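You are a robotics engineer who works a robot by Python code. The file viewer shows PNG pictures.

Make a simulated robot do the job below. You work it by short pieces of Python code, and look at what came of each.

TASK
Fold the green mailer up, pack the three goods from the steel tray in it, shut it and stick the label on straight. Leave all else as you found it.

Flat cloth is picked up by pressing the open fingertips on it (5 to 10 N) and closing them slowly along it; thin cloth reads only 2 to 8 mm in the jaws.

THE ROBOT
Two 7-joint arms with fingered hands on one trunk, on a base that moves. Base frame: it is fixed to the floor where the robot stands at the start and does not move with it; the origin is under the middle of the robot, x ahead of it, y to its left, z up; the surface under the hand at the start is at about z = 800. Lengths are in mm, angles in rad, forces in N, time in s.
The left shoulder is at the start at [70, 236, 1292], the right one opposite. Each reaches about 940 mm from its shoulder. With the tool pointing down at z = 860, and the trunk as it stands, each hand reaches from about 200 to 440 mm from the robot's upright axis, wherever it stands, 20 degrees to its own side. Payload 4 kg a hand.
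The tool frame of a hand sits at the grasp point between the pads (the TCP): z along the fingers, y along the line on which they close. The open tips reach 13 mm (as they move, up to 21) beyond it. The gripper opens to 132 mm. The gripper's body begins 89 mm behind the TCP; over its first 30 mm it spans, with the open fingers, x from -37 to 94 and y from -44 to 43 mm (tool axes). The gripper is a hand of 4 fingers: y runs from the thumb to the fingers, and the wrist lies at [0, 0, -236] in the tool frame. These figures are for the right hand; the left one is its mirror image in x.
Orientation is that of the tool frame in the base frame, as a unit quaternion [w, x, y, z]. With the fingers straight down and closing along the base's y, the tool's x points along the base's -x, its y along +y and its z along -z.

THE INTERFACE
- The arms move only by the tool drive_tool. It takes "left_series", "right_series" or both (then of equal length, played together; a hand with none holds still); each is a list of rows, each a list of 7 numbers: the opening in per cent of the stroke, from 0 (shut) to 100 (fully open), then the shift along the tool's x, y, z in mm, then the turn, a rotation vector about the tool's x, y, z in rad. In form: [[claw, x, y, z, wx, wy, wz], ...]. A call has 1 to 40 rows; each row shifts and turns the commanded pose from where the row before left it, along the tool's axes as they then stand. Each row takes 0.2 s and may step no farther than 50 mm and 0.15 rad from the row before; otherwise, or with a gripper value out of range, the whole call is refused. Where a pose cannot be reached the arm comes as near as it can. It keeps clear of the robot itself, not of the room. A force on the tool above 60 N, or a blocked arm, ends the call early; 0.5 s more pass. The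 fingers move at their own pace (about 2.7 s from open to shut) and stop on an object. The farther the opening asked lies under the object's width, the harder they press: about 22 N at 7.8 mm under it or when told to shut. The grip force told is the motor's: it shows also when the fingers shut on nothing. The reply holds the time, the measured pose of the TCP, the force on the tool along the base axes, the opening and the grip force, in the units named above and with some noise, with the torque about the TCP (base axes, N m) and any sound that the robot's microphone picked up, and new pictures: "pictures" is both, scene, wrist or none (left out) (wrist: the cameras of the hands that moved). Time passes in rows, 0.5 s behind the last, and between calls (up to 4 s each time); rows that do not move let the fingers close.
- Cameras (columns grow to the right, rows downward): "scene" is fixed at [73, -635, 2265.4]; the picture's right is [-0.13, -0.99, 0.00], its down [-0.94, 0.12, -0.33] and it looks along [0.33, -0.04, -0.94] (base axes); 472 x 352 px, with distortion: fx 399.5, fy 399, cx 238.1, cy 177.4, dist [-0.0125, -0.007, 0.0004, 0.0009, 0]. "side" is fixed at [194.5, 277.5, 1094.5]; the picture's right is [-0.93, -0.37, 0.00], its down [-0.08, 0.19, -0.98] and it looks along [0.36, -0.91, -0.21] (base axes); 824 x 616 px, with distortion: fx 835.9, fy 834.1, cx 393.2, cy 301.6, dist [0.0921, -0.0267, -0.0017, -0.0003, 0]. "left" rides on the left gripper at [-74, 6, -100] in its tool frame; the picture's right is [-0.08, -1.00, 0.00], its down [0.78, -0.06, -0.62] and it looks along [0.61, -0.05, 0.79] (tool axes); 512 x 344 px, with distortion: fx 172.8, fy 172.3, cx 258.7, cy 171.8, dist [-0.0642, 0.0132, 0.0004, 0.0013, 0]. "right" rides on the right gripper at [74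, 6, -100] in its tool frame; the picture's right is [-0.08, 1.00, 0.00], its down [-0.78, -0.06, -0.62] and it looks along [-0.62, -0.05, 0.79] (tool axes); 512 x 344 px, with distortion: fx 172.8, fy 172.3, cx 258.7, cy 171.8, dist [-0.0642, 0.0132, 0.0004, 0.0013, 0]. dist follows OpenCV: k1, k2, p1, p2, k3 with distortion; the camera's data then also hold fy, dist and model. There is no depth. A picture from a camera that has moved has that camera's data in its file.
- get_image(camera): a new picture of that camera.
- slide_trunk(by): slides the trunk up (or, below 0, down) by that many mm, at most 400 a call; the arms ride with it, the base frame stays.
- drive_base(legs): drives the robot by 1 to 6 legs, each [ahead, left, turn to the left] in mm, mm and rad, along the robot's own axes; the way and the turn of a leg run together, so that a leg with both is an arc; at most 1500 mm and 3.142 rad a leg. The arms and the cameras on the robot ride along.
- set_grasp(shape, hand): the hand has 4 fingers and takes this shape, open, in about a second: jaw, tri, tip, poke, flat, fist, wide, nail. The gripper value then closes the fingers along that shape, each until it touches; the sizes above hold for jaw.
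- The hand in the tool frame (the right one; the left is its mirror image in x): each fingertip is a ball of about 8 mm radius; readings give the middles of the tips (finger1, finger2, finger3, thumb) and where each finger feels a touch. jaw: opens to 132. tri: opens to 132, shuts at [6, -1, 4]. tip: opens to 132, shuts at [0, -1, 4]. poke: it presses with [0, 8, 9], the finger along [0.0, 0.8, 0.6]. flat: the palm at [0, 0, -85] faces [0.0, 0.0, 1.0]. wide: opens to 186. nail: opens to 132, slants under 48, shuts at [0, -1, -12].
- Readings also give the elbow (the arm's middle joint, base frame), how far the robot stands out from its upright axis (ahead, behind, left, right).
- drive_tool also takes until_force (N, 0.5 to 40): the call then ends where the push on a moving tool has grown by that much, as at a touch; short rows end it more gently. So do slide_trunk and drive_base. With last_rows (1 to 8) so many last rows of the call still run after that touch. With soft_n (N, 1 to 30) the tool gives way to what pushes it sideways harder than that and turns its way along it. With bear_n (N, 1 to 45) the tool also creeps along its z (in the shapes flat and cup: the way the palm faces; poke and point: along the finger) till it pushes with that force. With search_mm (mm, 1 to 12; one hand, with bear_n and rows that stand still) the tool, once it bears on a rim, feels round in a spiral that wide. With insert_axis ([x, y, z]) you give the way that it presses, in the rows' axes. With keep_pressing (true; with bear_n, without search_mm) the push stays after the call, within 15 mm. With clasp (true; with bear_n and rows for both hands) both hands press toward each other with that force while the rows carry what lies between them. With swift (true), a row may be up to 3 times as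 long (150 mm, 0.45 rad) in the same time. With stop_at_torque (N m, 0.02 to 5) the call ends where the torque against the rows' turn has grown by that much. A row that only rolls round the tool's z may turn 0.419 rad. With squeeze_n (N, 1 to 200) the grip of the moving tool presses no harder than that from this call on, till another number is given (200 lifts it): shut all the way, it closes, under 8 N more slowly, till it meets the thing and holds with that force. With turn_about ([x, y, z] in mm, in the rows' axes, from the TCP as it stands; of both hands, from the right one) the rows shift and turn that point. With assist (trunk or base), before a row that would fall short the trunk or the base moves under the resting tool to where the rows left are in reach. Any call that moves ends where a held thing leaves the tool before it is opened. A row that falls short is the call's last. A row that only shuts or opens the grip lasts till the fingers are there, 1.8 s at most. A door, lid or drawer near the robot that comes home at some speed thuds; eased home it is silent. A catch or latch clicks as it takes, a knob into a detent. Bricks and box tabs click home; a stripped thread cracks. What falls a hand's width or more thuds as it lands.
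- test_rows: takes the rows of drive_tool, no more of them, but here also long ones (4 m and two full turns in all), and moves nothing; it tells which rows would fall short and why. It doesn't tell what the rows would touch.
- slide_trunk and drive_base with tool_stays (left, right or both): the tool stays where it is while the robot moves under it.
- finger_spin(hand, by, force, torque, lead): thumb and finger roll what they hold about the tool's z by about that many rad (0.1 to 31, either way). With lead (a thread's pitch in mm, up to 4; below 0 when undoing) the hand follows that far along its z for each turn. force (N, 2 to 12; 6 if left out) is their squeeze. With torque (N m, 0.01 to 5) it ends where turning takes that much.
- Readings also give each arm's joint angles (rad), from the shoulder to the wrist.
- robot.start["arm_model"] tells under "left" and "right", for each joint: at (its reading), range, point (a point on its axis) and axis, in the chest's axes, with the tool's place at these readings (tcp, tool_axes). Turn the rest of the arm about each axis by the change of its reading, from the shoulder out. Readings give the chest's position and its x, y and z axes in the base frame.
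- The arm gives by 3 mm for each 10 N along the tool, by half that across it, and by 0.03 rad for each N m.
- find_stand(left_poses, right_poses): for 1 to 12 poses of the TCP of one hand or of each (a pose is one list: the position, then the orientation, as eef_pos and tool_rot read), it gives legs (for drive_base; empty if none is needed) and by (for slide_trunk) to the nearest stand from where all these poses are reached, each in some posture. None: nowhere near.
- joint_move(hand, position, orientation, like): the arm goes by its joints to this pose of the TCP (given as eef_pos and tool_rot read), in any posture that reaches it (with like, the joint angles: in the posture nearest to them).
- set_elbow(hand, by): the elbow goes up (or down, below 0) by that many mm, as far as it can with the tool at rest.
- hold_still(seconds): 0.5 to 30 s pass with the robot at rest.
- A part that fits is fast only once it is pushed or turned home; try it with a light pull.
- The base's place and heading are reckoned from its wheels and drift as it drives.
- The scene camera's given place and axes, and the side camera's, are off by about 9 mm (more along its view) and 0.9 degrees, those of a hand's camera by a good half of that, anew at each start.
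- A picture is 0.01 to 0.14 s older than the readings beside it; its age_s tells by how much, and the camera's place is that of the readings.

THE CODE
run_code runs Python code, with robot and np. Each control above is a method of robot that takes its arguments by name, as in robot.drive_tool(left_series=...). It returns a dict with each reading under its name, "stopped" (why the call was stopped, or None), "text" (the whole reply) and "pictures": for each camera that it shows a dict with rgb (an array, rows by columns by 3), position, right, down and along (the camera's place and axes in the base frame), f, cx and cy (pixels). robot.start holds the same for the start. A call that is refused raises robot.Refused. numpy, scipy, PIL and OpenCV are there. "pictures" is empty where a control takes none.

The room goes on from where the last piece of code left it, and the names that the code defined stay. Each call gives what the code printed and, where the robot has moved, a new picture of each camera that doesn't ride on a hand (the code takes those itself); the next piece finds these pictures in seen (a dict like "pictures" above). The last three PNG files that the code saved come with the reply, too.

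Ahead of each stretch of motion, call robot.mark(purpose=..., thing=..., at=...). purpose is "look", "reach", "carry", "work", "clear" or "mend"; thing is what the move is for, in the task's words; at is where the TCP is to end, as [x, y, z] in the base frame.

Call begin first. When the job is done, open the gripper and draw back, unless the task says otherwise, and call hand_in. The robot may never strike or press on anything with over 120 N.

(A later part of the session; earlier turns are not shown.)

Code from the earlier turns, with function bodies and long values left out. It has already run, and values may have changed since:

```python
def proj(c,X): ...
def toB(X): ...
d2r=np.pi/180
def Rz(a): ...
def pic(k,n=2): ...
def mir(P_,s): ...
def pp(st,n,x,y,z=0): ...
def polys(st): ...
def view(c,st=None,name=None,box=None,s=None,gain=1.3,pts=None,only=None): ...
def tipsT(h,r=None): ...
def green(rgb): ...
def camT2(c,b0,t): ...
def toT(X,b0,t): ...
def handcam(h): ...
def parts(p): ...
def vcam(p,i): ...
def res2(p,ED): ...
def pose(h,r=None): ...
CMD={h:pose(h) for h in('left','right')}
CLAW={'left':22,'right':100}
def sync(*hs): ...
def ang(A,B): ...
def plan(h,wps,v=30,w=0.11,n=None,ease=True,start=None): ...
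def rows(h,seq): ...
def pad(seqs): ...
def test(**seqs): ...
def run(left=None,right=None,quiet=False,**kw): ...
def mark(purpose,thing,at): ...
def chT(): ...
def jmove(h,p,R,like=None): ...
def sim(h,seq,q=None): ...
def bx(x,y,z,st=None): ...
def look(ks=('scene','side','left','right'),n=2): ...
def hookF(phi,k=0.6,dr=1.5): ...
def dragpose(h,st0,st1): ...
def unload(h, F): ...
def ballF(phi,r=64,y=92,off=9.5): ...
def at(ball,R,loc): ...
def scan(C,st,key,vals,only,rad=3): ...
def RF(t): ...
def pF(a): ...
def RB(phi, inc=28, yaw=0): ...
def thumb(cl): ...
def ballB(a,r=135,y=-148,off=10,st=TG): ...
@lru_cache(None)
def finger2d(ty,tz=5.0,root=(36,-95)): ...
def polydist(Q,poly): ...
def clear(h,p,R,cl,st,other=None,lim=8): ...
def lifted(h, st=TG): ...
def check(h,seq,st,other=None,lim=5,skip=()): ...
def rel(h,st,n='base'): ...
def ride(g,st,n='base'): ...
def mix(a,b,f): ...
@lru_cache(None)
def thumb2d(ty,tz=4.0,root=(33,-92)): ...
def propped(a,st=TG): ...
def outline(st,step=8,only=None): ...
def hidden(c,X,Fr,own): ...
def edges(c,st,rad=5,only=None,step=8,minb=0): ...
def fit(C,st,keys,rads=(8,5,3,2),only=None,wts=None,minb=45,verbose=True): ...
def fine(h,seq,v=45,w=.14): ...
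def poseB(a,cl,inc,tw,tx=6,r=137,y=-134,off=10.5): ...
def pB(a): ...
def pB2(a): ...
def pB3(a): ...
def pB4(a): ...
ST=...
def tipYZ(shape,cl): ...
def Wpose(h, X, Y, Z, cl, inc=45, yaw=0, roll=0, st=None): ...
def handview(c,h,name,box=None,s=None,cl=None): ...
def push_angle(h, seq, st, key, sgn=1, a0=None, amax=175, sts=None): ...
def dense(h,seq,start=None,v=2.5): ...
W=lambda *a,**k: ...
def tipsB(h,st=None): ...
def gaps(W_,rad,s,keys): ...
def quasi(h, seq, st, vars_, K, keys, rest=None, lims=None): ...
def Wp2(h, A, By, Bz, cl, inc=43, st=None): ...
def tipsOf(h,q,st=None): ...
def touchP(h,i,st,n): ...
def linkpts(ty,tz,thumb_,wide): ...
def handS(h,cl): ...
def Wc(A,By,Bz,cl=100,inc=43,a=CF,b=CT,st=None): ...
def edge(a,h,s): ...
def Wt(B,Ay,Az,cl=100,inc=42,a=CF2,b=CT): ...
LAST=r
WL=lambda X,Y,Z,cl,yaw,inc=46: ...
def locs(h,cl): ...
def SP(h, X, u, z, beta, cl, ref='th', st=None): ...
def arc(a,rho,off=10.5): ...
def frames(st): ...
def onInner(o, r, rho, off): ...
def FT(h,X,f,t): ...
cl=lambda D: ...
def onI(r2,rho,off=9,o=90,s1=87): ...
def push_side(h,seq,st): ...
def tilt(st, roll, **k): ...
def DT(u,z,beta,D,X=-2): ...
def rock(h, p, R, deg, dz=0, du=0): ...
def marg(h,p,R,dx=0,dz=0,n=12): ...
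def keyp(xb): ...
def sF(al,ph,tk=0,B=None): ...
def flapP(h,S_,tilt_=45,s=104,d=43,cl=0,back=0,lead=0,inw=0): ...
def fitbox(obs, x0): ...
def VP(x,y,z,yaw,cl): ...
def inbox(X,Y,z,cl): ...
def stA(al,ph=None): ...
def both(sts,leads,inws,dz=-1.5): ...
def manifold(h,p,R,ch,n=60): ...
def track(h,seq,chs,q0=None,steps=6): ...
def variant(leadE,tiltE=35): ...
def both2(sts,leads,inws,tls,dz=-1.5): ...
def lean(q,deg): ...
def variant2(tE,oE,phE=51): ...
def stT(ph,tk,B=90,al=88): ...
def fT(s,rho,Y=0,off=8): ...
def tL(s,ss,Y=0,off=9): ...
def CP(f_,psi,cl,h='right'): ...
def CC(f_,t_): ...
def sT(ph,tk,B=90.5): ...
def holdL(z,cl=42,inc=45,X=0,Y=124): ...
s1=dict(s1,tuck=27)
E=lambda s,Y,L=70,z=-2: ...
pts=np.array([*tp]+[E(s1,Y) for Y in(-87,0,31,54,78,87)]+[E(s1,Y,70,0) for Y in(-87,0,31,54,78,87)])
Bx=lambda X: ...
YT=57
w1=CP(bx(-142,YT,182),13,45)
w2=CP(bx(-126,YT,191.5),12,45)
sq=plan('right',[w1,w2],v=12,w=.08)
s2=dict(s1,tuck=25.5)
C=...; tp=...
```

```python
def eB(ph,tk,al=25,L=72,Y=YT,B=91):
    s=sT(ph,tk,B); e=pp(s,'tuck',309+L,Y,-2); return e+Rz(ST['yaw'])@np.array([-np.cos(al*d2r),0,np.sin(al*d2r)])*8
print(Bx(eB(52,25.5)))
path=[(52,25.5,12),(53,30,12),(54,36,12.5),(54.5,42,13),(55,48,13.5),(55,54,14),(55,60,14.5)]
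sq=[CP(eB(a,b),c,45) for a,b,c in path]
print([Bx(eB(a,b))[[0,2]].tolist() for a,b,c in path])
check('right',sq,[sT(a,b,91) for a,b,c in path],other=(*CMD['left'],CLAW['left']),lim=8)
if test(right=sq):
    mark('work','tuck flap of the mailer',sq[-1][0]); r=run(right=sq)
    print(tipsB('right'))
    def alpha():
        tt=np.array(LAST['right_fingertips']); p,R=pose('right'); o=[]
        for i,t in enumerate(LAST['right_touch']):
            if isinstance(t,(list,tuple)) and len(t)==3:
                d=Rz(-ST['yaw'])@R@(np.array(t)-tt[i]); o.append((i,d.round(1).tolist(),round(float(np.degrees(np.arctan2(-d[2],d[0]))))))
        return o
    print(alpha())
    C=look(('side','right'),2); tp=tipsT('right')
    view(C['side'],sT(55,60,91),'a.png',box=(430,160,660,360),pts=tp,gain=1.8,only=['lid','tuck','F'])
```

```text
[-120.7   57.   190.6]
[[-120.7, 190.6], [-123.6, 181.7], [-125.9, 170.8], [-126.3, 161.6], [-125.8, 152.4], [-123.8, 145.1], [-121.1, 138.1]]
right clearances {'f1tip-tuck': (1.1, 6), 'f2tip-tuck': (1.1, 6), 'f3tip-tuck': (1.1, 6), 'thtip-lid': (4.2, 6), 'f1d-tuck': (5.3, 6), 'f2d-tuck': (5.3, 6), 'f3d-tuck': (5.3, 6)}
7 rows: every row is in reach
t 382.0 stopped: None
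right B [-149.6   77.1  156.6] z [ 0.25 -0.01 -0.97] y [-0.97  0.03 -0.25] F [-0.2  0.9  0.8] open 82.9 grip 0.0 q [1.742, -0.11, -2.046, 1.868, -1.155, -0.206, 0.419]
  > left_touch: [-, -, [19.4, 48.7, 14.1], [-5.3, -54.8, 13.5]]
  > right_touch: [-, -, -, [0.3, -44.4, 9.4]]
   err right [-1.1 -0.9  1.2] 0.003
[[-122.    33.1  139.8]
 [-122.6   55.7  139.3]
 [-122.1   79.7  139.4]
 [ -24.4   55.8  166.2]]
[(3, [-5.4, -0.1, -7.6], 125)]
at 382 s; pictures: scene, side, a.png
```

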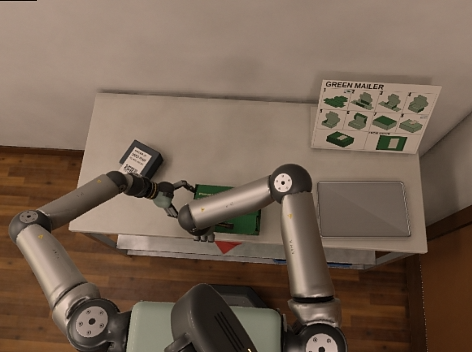

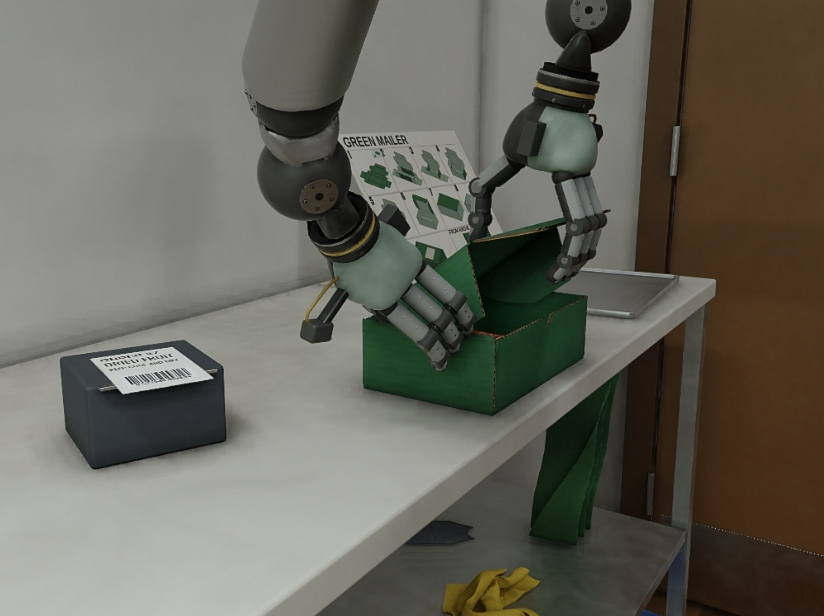

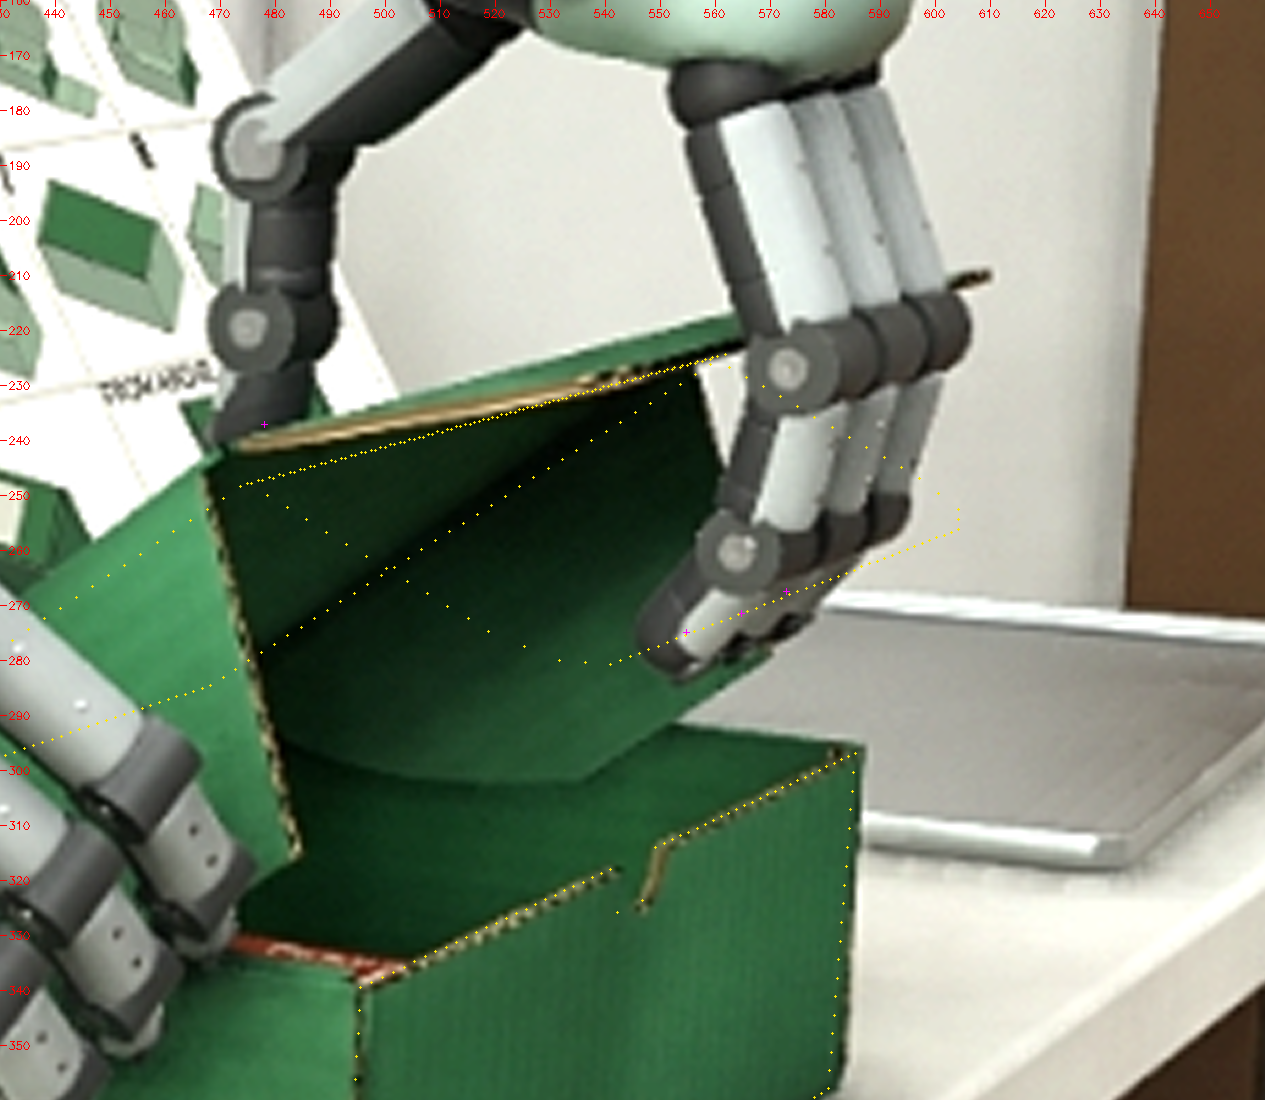

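```python
wp=[CP(bx(-130,YT,165),13.5,45),CP(bx(-129,YT,186),12.3,45),CP(bx(-125.5,YT,191.7),12,45)+(6,),CP(bx(-118.8,YT,190.8),12,45)+(3,)]
sq=plan('right',wp,v=18,w=.08,ease=False)
check('right',sq[:-3],s2,other=(*CMD['left'],CLAW['left']),lim=8)
if test(right=sq):
    mark('mend','tuck flap of the mailer',sq[-1][0]); r=run(right=sq+[sq[-1]])
    print(tipsB('right')); print(alpha())
    C=look(('side','right'),2); tp=tipsT('right')
    view(C['side'],None,'a.png',box=(460,160,640,280),pts=tp,gain=1.8)
```

```text
right clearances {'thtip-lid': (5.8, 0), 'thtip-tuck': (6.3, 0), 'f1tip-tuck': (7.2, 2), 'f2tip-tuck': (7.2, 2), 'f3tip-tuck': (7.2, 2)}
6 rows: every row is in reach
t 383.8 stopped: None
right B [-148.1   76.   207.2] z [ 0.2  -0.01 -0.98] y [-0.98  0.03 -0.2 ] F [-2.7 -1.2  1.5] open 84.6 grip 0.1 q [1.822, -0.052, -1.946, 1.902, -1.206, -0.08, 0.396]
  > left_touch: [-, -, [19.2, 48.9, 14.8], [-5.9, -54.6, 12.9]]
  > right_touch: [[22.9, 46.0, 10.6], [-0.5, 45.6, 9.8], [-22.6, 46.1, 9.3], -]
   err right [-2.6 -2.   1.1] 0.004
[[-121.2   32.1  192.6]
 [-122.5   55.2  193.1]
 [-122.4   78.5  192. ]
 [ -22.8   55.   215.3]]
[(0, [4.8, 0.1, -5.1], 47), (1, [6.4, 0.4, -4.8], 37), (2, [5.7, -0.8, -3.4], 31)]
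at 384 s; pictures: scene, side, a.png
```

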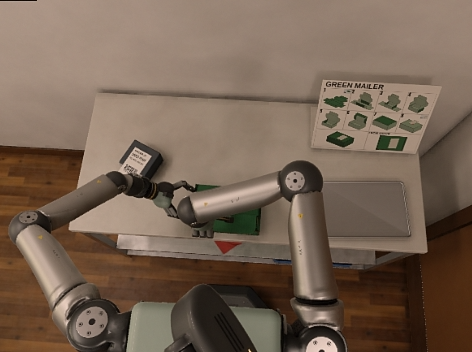

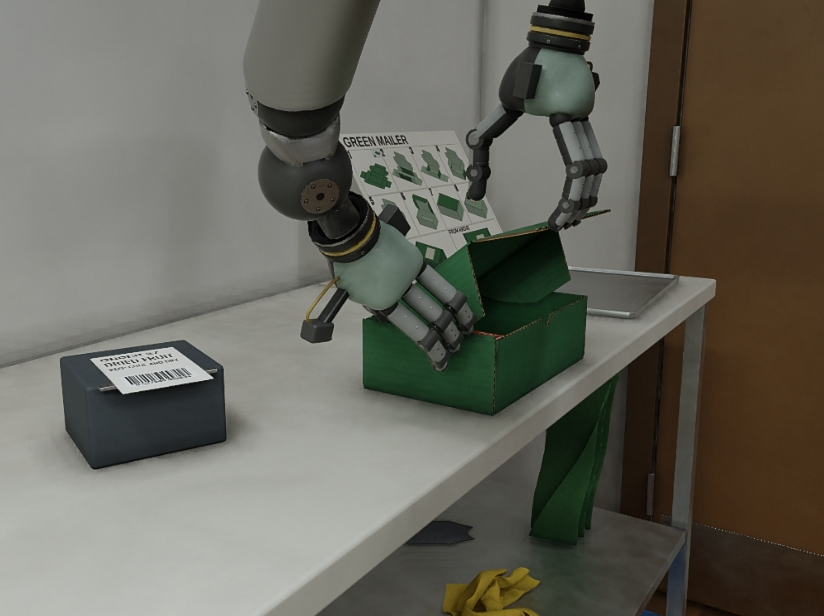

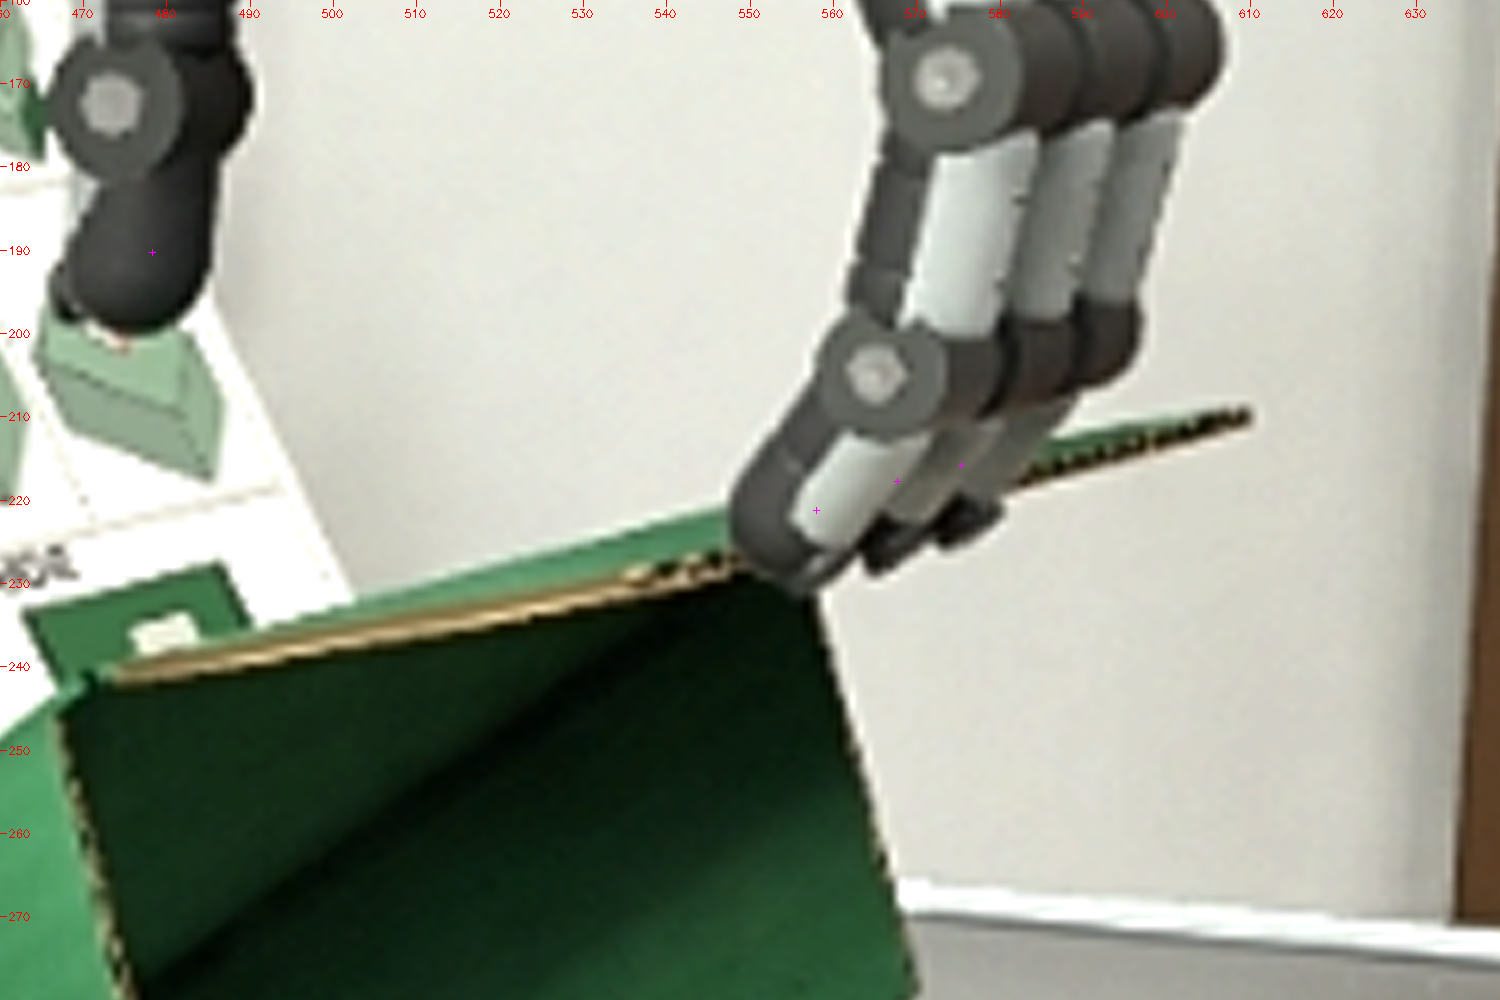

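```python
off=Rz(ST['yaw'])@np.array([1,0,0.])
path=[(52,28,12.2,37,1.5),(51.5,32,12.5,37,2),(51,37,13,36,2.3),(51,43,13.5,36,2.5),(51,49,14.5,35,2.5),(51,55,15.5,34,2.5),(51,62,17,33,2.5),(51,69,18.5,32,2.5),(51.5,76,20,31,2.5)]
sq=[CP(eB(a,b,al)+off*d-[0,0,1.5],c,45) for a,b,c,al,d in path]
print([tipsOf('right',q)['f2tip'] for q in sq],[tipsOf('right',q)['thtip'] for q in sq])
check('right',sq,[sT(a,b,91) for a,b,*_ in path],other=(*CMD['left'],CLAW['left']),lim=8,skip=('tip-tuck','d-tuck'))
for ph,tk in[(51,62),(51,76),(52,90),(54,100)]:
    for psi in(20,25,30,35):
        q=CP(eB(ph,tk,30)+off*2,psi,45); print(ph,tk,psi,{k:v for k,v in clear('right',*q,sT(ph,tk,91),lim=12).items() if 'tuck' not in k})
```

```text
[[-119.0, 57.0, 187.0], [-118.0, 57.0, 184.0], [-118.0, 57.0, 179.0], [-118.0, 57.0, 172.0], [-117.0, 57.0, 164.0], [-115.0, 57.0, 157.0], [-113.0, 57.0, 148.0], [-109.0, 57.0, 140.0], [-105.0, 57.0, 131.0]] [[-21.0, 57.0, 210.0], [-20.0, 57.0, 207.0], [-20.0, 57.0, 203.0], [-20.0, 57.0, 197.0], [-19.0, 57.0, 191.0], [-18.0, 57.0, 185.0], [-16.0, 57.0, 179.0], [-13.0, 57.0, 173.0], [-10.0, 57.0, 167.0]]
right clearances {'thtip-lid': (6.4, 8)}
51 62 20 {}
51 62 25 {}
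51 62 30 {}
51 62 35 {}
51 76 20 {'thtip-lid': 7.5, 'thd-lid': 11.0}
51 76 25 {'thtip-lid': 11.6}
51 76 30 {}
51 76 35 {}
52 90 20 {'thtip-lid': 4.3, 'thd-lid': 7.9}
52 90 25 {'thtip-lid': 8.6, 'thd-lid': 11.8}
52 90 30 {}
52 90 35 {}
54 100 20 {'thtip-lid': 3.6, 'thd-lid': 7.3}
54 100 25 {'thtip-lid': 8.1, 'thd-lid': 11.5}
54 100 30 {'thtip-lid': 11.9}
54 100 35 {}
at 384 s; pictures: none, as the robot has not moved
```

```python
if test(right=sq):
    mark('work','tuck flap of the mailer',sq[-1][0]); r=run(right=sq)
    print(tipsB('right')); print(alpha())
    C=look(('side','right'),2); tp=tipsT('right')
    view(C['side'],sT(51.5,76,91),'a.png',box=(430,160,660,360),pts=tp,gain=1.8,only=['lid','tuck','F'])
```

```text
9 rows: every row is in reach
t 386.1 stopped: None
right B [-136.1   76.6  153.8] z [ 0.34 -0.01 -0.94] y [-0.94  0.03 -0.34] F [-3.1 -0.6  2.4] open 83.1 grip 0.0 q [1.747, -0.14, -2.077, 1.874, -1.166, -0.297, 0.463]
  > left_touch: [-, -, [19.6, 46.8, 14.2], [-5.4, -52.7, 12.8]]
  > right_touch: [[23.9, 44.2, 9.7], [0.0, 43.8, 10.1], [-23.8, 43.8, 9.5], -]
   err right [-2.2 -1.   0.7] 0.006
[[-106.1   33.2  132.1]
 [-105.8   56.1  132.7]
 [-105.4   79.5  132.8]
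 [ -12.1   55.6  168.7]]
[(0, [6.2, -1.0, -2.4], 21), (1, [6.5, -0.0, -3.2], 26), (2, [5.9, 0.4, -2.8], 25)]
at 386 s; pictures: scene, side, a.png
```

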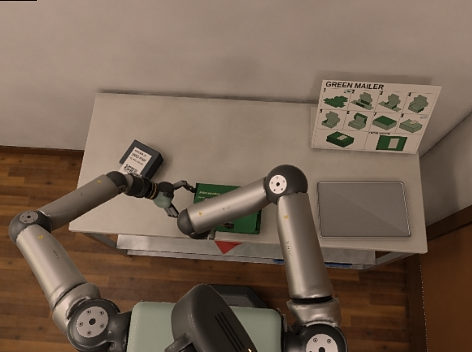

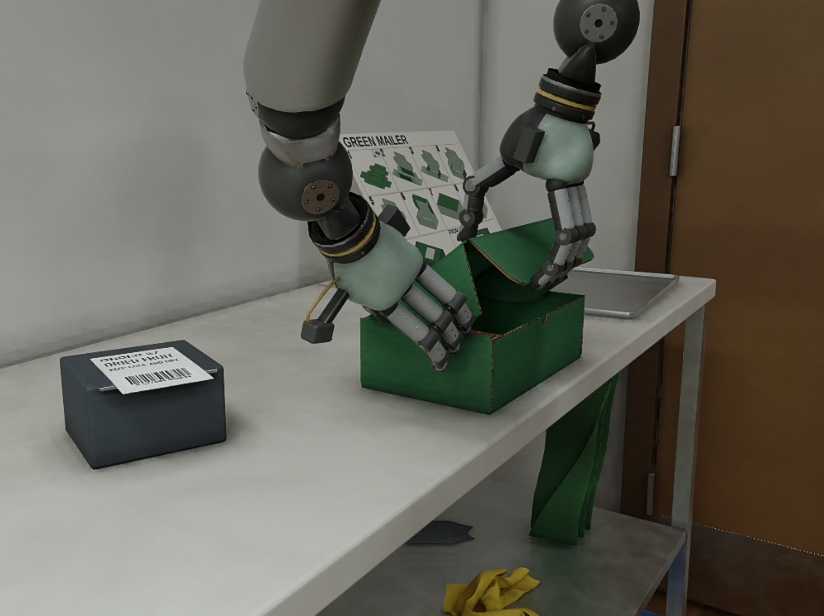

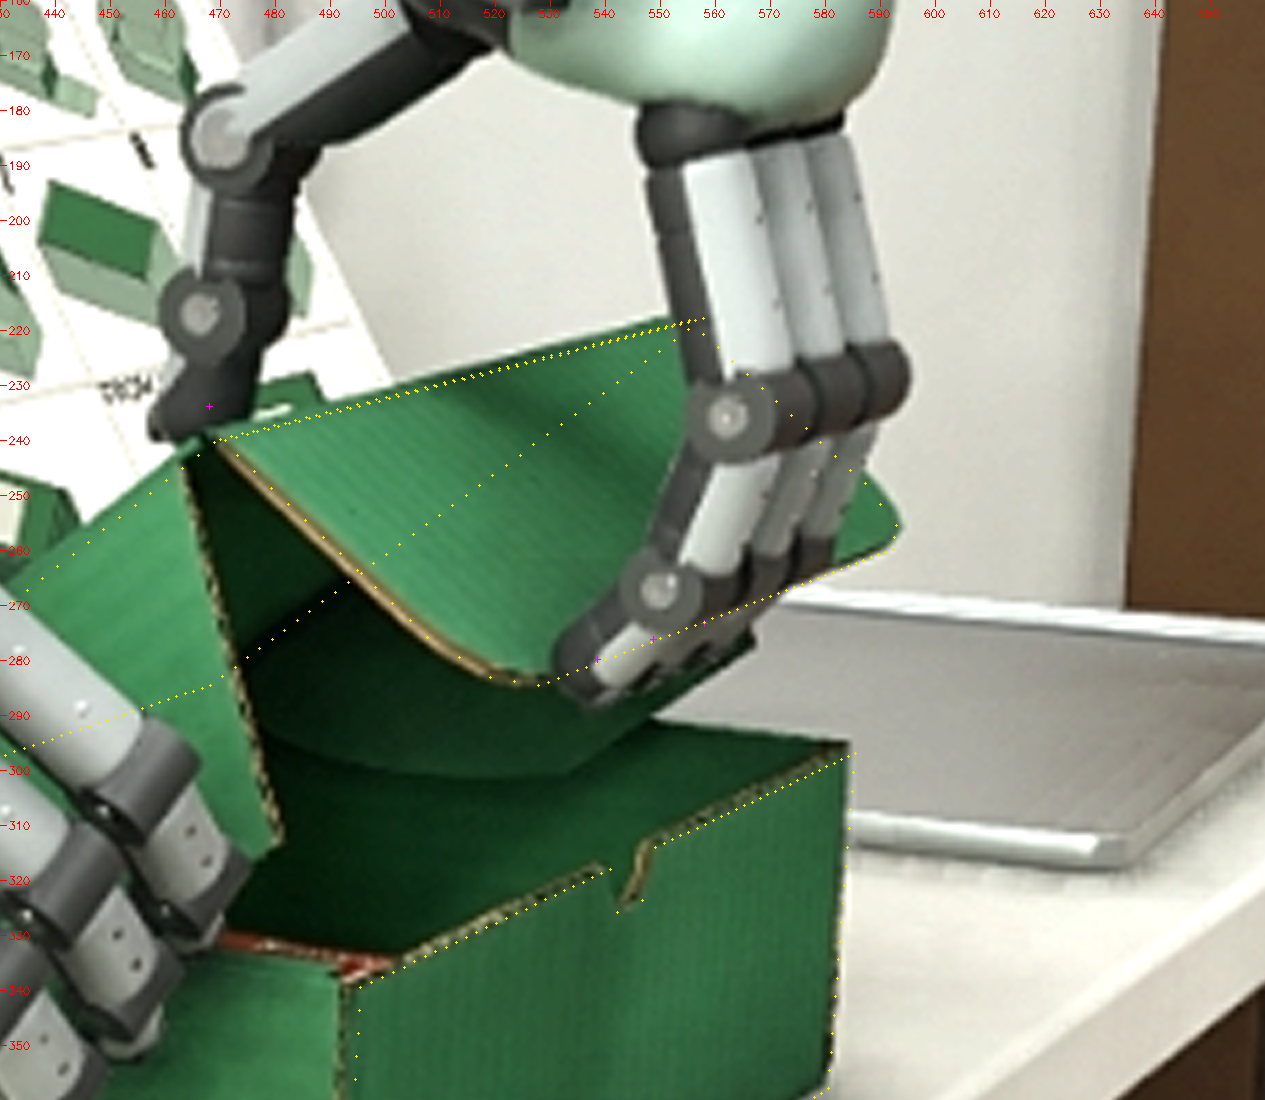

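```python
C=look(('scene','side','right','left'),3)
s3=fit(C,dict(sT(51,77,91),x=ST['x']+2.5),['x','y','yaw','F','B','lid','tuck'],rads=(4,3,2,1.5))
view(C['side'],s3,'a.png',box=(340,190,620,430),gain=1.8,only=['lid','tuck','F','oL','dL','dR'])
view(C['right'],s3,'b.png',box=(130,0,400,250),gain=1.5,only=['lid','tuck','F'])
print(LAST['left_wrist_force'],tipsB('left',s3))
```

```text
{'x': -72.2, 'y': 18.1, 'yaw': -1.3, 'F': 88.3, 'B': 91.6, 'lid': 49.8, 'tuck': 77.0} {'scene': 244, 'side': 329, 'right': 58, 'left': 101} med 0.3
[0.5, 2.7, 9.5] [[-41.  156.4  52.8]
 [-47.1 140.5  67.8]
 [-50.  124.2  84.1]
 [ 45.7 124.8  85.2]]
at 386 s; pictures: a.png, b.png
```

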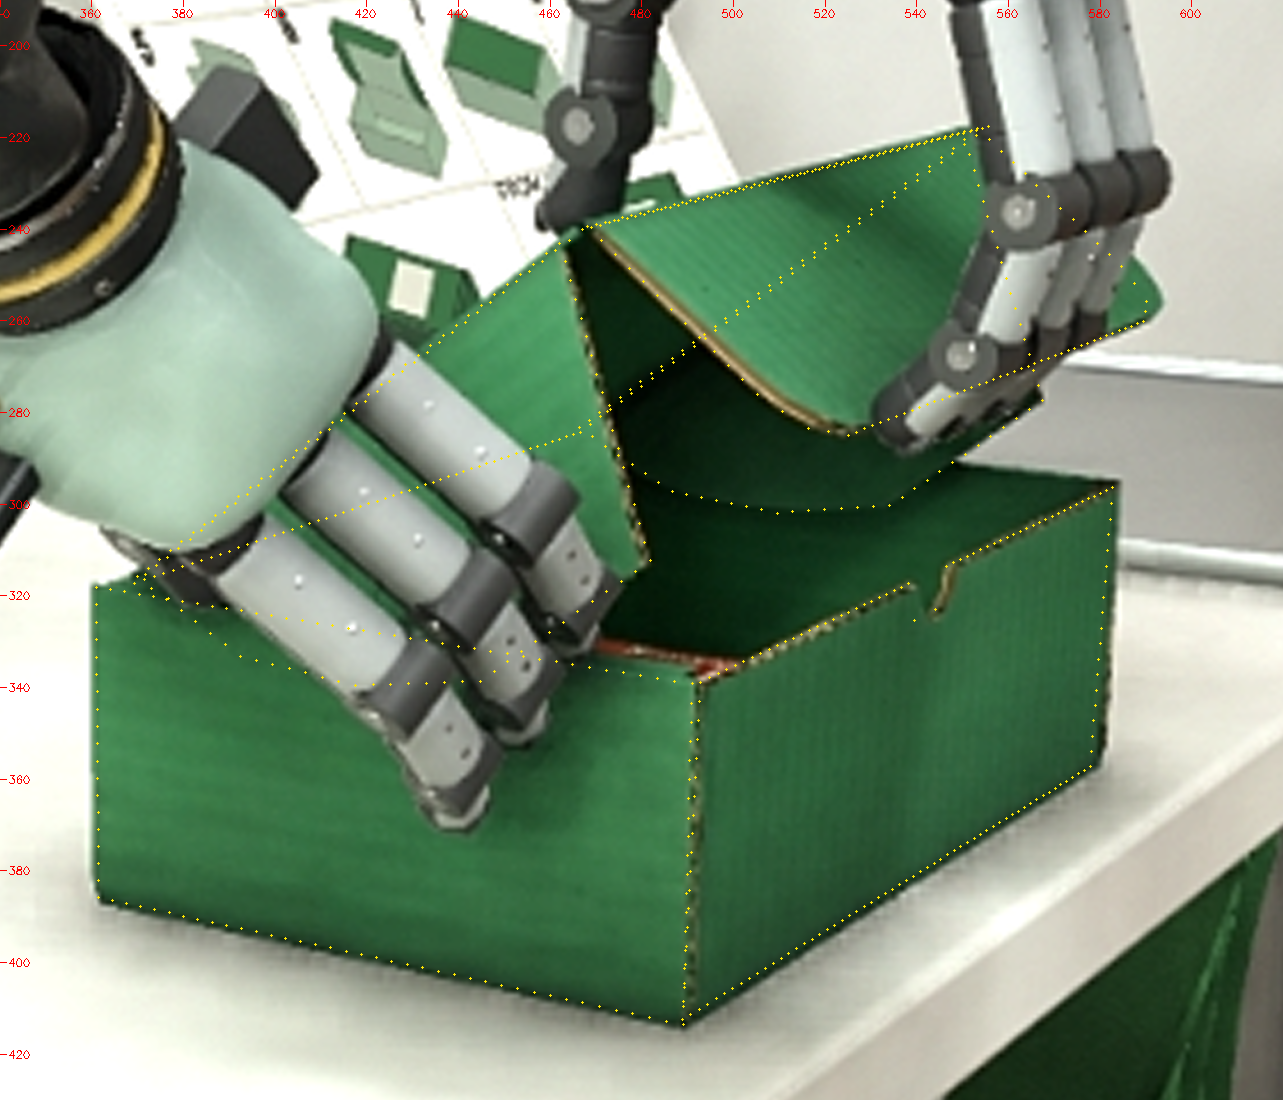

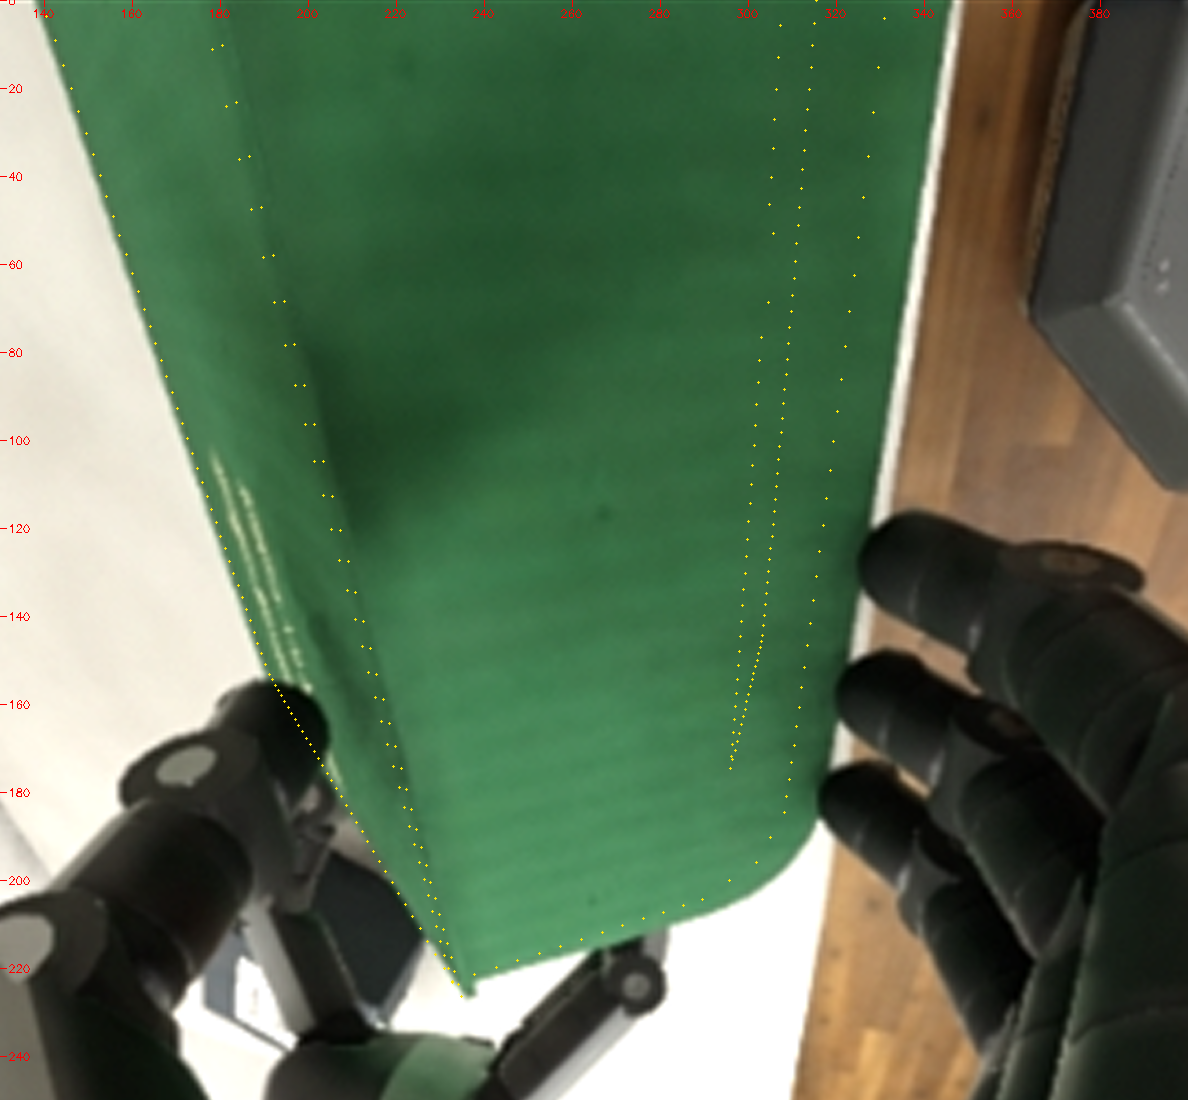

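```python
ST.update(x=s3['x'],y=s3['y'],yaw=s3['yaw'],F=88.3)
print([touchP('right',i,s3,'tuck') for i in range(3)], tipsB('right'), Bx(CMD['right'][0]+CMD['right'][1]@locs('right',45)[0]))
print('Ftop',Bx(pp(s3,'F',-156,50,0)),Bx(pp(s3,'F',-156,50,-2)),'hinge',Bx(pp(s3,'lid',156,50,-1)),'crease',Bx(pp(s3,'tuck',309,50,-1)))
for tk in(98,101,103,105,107):
    o=[]
    for ph in np.arange(52,91,1.):
        e=Bx(pp(sT(ph,tk,91.6),'tuck',309+73.5,57,-2)); o.append((ph,e[0],e[2]))
    o=np.array(o); print(tk,'at z=78: phi',np.interp(-78,-o[:,2],o[:,0]).round(1),'X',np.interp(-78,-o[:,2],o[:,1]).round(1))
for ph in(75,80,85,90): print(ph,Bx(pp(sT(ph,90,91.6),'tuck',309,57,-2)),Bx(pp(sT(ph,90,91.6),'tuck',309+73.5,57,-2)))
```

```text
[array([382.3,  33.3,  -5.6]), array([382. ,  57.2,  -5. ]), array([381.7,  81. ,  -5.4])] [[-109.8   34.3  132.1]
 [-109.5   57.2  132.7]
 [-109.    80.6  132.8]
 [ -15.7   56.6  168.7]] [-108.3   58.2  131.3]
Ftop [-79.8  50.   76.5] [-81.8  50.   76.4] hinge [76.3 50.  76.5] crease [-43.4  50.  171.8]
98 at z=78: phi 62.6 X -84.9
101 at z=78: phi 62.1 X -81.2
103 at z=78: phi 61.9 X -78.7
105 at z=78: phi 61.6 X -76.3
107 at z=78: phi 61.4 X -73.7
75 [-72.4  57.  116.3] [-91.4  57.   45.3]
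80 [-75.3  57.  103.2] [-88.1  57.   30.8]
85 [-77.1  57.   89.9] [-83.5  57.   16.7]
90 [-77.7  57.   76.5] [-77.7  57.    3. ]
at 386 s; pictures: none, as the robot has not moved
```

```python
off=Rz(ST['yaw'])@np.array([1,0,0.])
def eB2(ph,tk,al=25,Y=58): return pp(sT(ph,tk,91.6),'tuck',309+73,Y,-2)+Rz(ST['yaw'])@np.array([-np.cos(al*d2r),0,np.sin(al*d2r)])*7.2
print(Bx(eB2(51.4,74.5)))
path=[(51.6,79,21),(52,84,22),(52.7,89,23),(53.5,94,24),(54.3,99,25),(55.2,103.5,25.5),(56,107.5,26)]
sq=[CP(eB2(a,b,25-(c-20))+off*1.5-[0,0,1.2],c,45) for a,b,c in path]
print([tipsOf('right',q)['f2tip'] for q in sq],[tipsOf('right',q)['thtip'] for q in sq])
check('right',sq,[sT(a,b,91.6) for a,b,*_ in path],other=(*CMD['left'],CLAW['left']),lim=10,skip=('tip-tuck','d-tuck'))
if test(right=sq):
    mark('work','tuck flap of the mailer',sq[-1][0]); r=run(right=sq)
    print(tipsB('right')); print(alpha())
    C=look(('scene','side','right','left'),2); tp=tipsT('right')
    s3=fit(C,sT(56,107,91.6),['x','y','yaw','F','B','lid','tuck'],rads=(4,3,2,1.5))
    view(C['side'],s3,'a.png',box=(420,200,620,380),gain=1.8,only=['lid','tuck','F'])
    view(C['left'],s3,'b.png',box=(120,80,360,290),gain=1.8,only=['lid','tuck','F'])
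```

```text
[-109.5   58.   133. ]
[[-105.0, 58.0, 126.0], [-101.0, 58.0, 120.0], [-97.0, 58.0, 114.0], [-92.0, 58.0, 108.0], [-87.0, 58.0, 102.0], [-82.0, 58.0, 97.0], [-78.0, 58.0, 93.0]] [[-11.0, 58.0, 164.0], [-8.0, 58.0, 159.0], [-4.0, 58.0, 154.0], [-0.0, 58.0, 150.0], [4.0, 58.0, 146.0], [9.0, 58.0, 142.0], [13.0, 58.0, 139.0]]
right clearances {'thtip-lid': (3.3, 2), 'thd-lid': (6.8, 2), 'f1tip-F': (8.3, 6), 'f2tip-F': (8.3, 6), 'f3tip-F': (8.3, 6)}
7 rows: every row is in reach
t 388.1 stopped: None
right B [-107.7   78.   120.4] z [ 0.45 -0.01 -0.89] y [-0.89  0.02 -0.45] F [-4.1  0.3  2.8] open 84.7 grip 0.0 q [1.639, -0.175, -2.145, 1.773, -1.171, -0.478, 0.428]
  > left_touch: [-, -, [17.5, 49.1, 14.0], [-5.6, -56.8, 13.0]]
  > right_touch: [[22.8, 50.8, -45.0], [-0.5, 51.5, -46.4], [-22.9, 52.0, -46.4], [-0.2, -47.2, 7.0]]
   err right [-2.1  1.1  0.6] 0.013
[[-81.   36.6  93.5]
 [-79.2  58.6  93.2]
 [-79.8  82.6  92.7]
 [ 13.2  59.1 142.2]]
[(0, [-21.5, -0.4, 44.3], -116), (1, [-24.6, 0.9, 45.5], -118), (2, [-24.4, -0.7, 45.7], -118), (3, [-4.8, 0.1, -6.8], 125)]
{'x': -72.3, 'y': 18.3, 'yaw': -1.3, 'F': 88.2, 'B': 89.3, 'lid': 58.5, 'tuck': 96.6} {'scene': 246, 'side': 243, 'right': 0, 'left': 93} med 0.3
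at 388 s; pictures: scene, side, a.png, b.png
```

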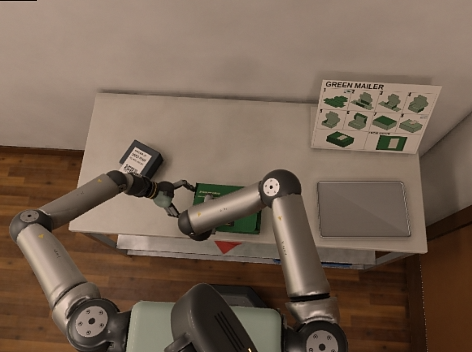

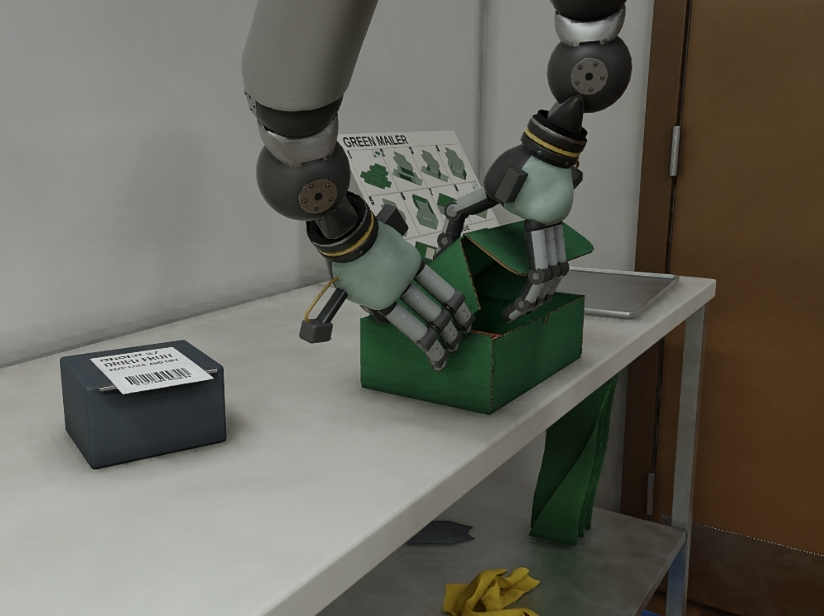

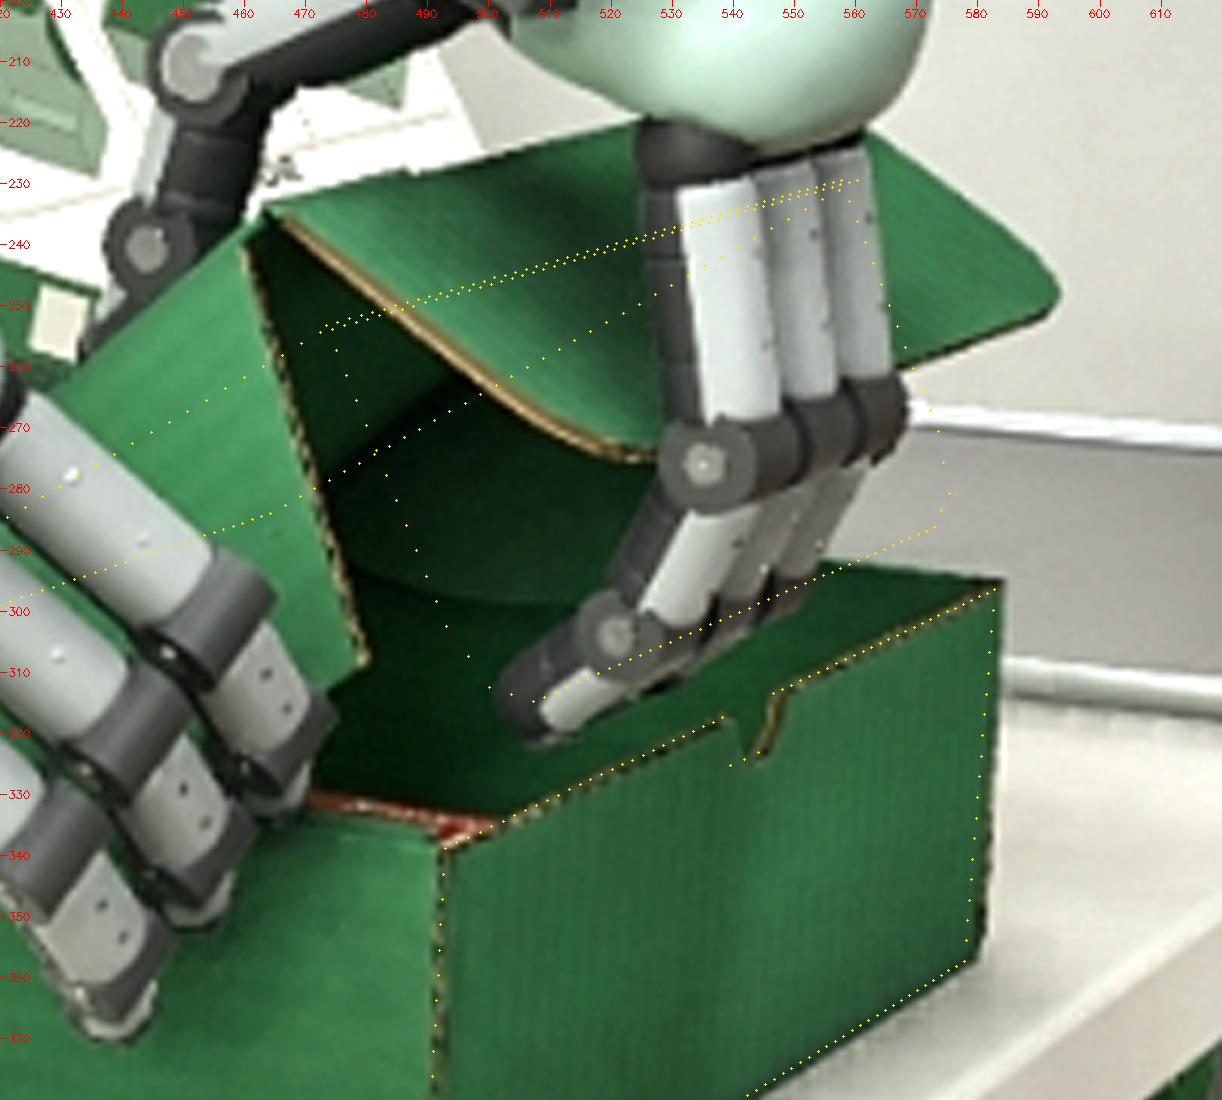

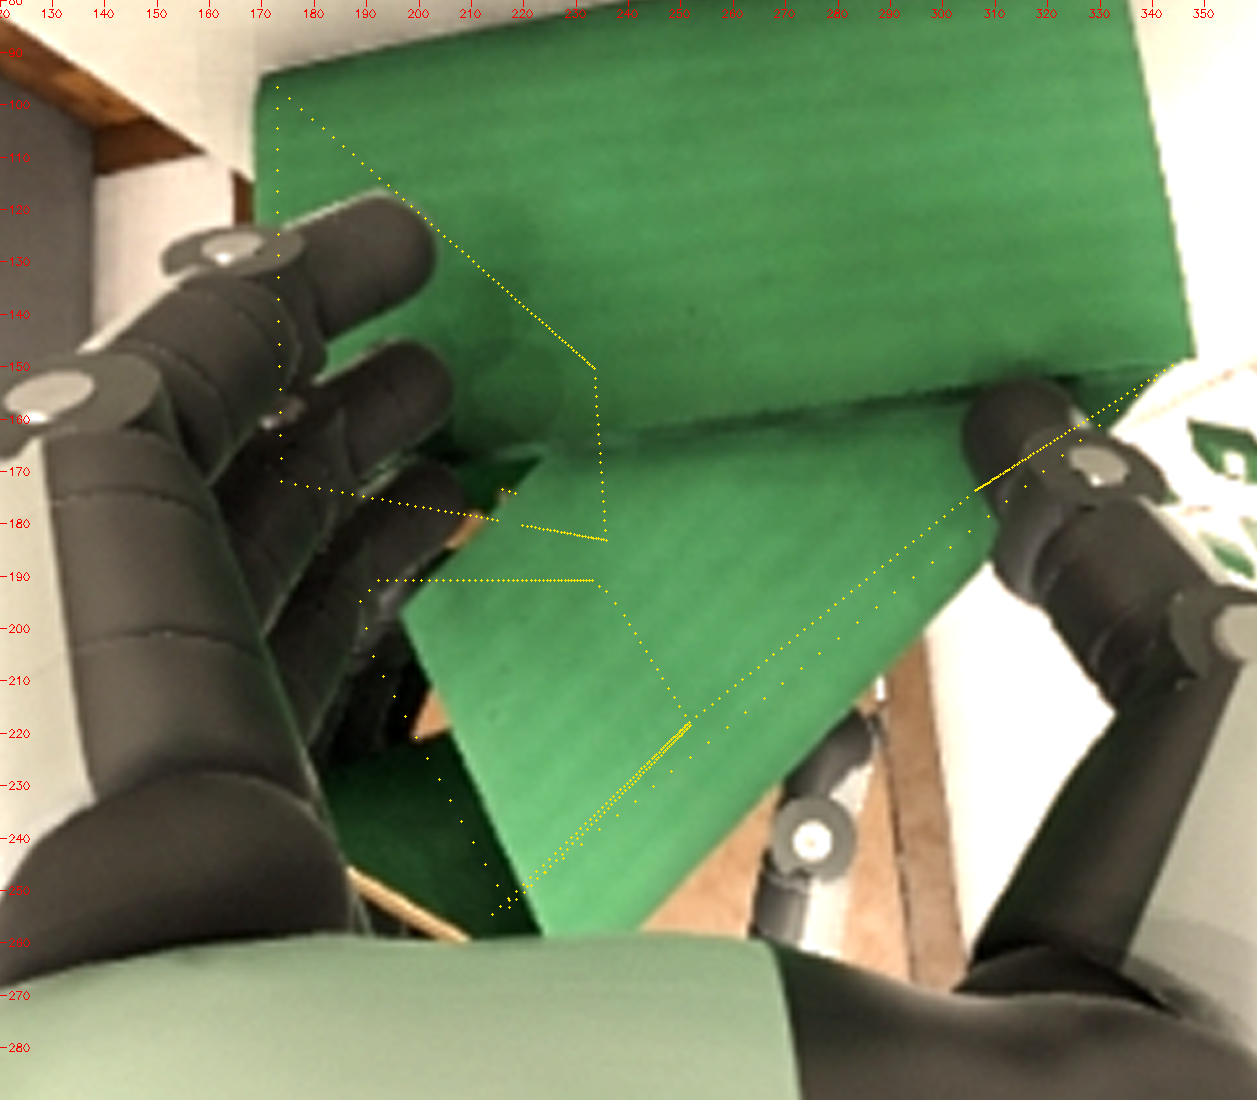

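```python
s3=fit(C,sT(49.5,71,91.6),['B','lid','tuck'],rads=(5,3,2,1.5),only=['B','lid','tuck','dL','dR'])
view(C['side'],s3,'a.png',box=(420,200,620,380),gain=1.8,only=['lid','tuck','F'])
print([touchP('right',i,s3,'tuck') for i in range(3)],touchP('right',3,s3,'lid'))
YT=58
sync('right')
wp=[CP(bx(-106,YT,120),21,49),CP(bx(-130,YT,150),14,53),CP(bx(-130,YT,178),9,55),CP(bx(-114,YT,187),7,55)]
sq=plan('right',wp,v=18,w=.08)
for tk in(38,45,52): check('right',dense('right',sq)[8:],sT(50.5,tk,91.6),lim=12)
test(right=sq)
for ph,tk,psi in[(50.5,50,7),(50.5,65,7),(50.5,80,7),(50.5,95,8),(50.5,107,9),(55,107,12),(57,107,12)]:
    s=sT(ph,tk,91.6); q=CP(fT(s,66,YT,9),psi,55); print(ph,tk,psi,tipsOf('right',q)['f2tip'],tipsOf('right',q)['thtip'],{k:v for k,v in clear('right',*q,s,other=(*CMD['left'],CLAW['left']),lim=14).items() if k[:2] not in('f1','f3')})
```

```text
{'B': 91.1, 'lid': 48.5, 'tuck': 73.3} {'scene': 112, 'side': 79, 'right': 19, 'left': 37} med 0.35
[array([382.5,  36.3,  -3.5]), array([383.1,  59.6,  -4.9]), array([383.6,  82. ,  -5. ])] [246.5  59.2  -1.4]
right clearances {'f1p-tuck': (0.4, 0), 'f2p-tuck': (0.4, 0), 'f3p-tuck': (0.4, 0), 'thtip-lid': (0.7, 0), 'f1tip-tuck': (2.4, 36), 'f2tip-tuck': (2.4, 36), 'f3tip-tuck': (2.4, 36), 'thd-lid': (3.9, 0), 'f1d-tuck': (6.9, 36), 'f2d-tuck': (6.9, 36), 'f3d-tuck': (6.9, 36), 'f1m-tuck': (9.5, 3), 'f2m-tuck': (9.5, 3), 'f3m-tuck': (9.5, 3)}
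right clearances {'thtip-lid': (0.7, 0), 'f1p-tuck': (1.3, 0), 'f2p-tuck': (1.3, 0), 'f3p-tuck': (1.3, 0), 'thd-lid': (3.9, 0), 'f1m-tuck': (5.1, 1), 'f2m-tuck': (5.1, 1), 'f3m-tuck': (5.1, 1), 'f1tip-tuck': (9.9, 27), 'f2tip-tuck': (9.9, 27), 'f3tip-tuck': (9.9, 27)}
right clearances {'thtip-lid': (0.7, 0), 'f1m-tuck': (3.3, 0), 'f2m-tuck': (3.3, 0), 'f3m-tuck': (3.3, 0), 'thd-lid': (3.9, 0), 'f1p-tuck': (4.3, 0), 'f2p-tuck': (4.3, 0), 'f3p-tuck': (4.3, 0), 'f1tip-tuck': (10.7, 21), 'f2tip-tuck': (10.7, 21), 'f3tip-tuck': (10.7, 21)}
7 rows: every row is in reach
50.5 50 7 [-108.0, 58.0, 172.0] [10.0, 58.0, 187.0] {'f2tip-tuck': 1.0, 'f2d-tuck': 5.2}
50.5 65 7 [-106.0, 58.0, 154.0] [13.0, 58.0, 170.0] {'f2tip-tuck': 1.0, 'f2d-tuck': 5.5}
50.5 80 7 [-98.0, 58.0, 139.0] [20.0, 58.0, 154.0] {'f2tip-tuck': 1.0, 'f2d-tuck': 5.4}
50.5 95 8 [-87.0, 58.0, 125.0] [31.0, 58.0, 143.0] {'thtip-lid': 12.3, 'f2tip-tuck': 1.0, 'f2d-tuck': 4.9}
50.5 107 9 [-76.0, 58.0, 117.0] [42.0, 58.0, 136.0] {'f2tip-tuck': 1.0, 'f2d-tuck': 4.4}
55 107 12 [-79.0, 58.0, 105.0] [38.0, 58.0, 130.0] {'thtip-lid': 12.1, 'f2tip-tuck': 1.0, 'f2d-tuck': 4.3}
57 107 12 [-80.0, 58.0, 99.0] [37.0, 58.0, 125.0] {'f2tip-F': 13.7, 'thtip-lid': 9.3, 'thd-lid': 13.1, 'f2tip-tuck': 1.0, 'f2d-tuck': 4.2}
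at 388 s; pictures: scene, side, a.png
```

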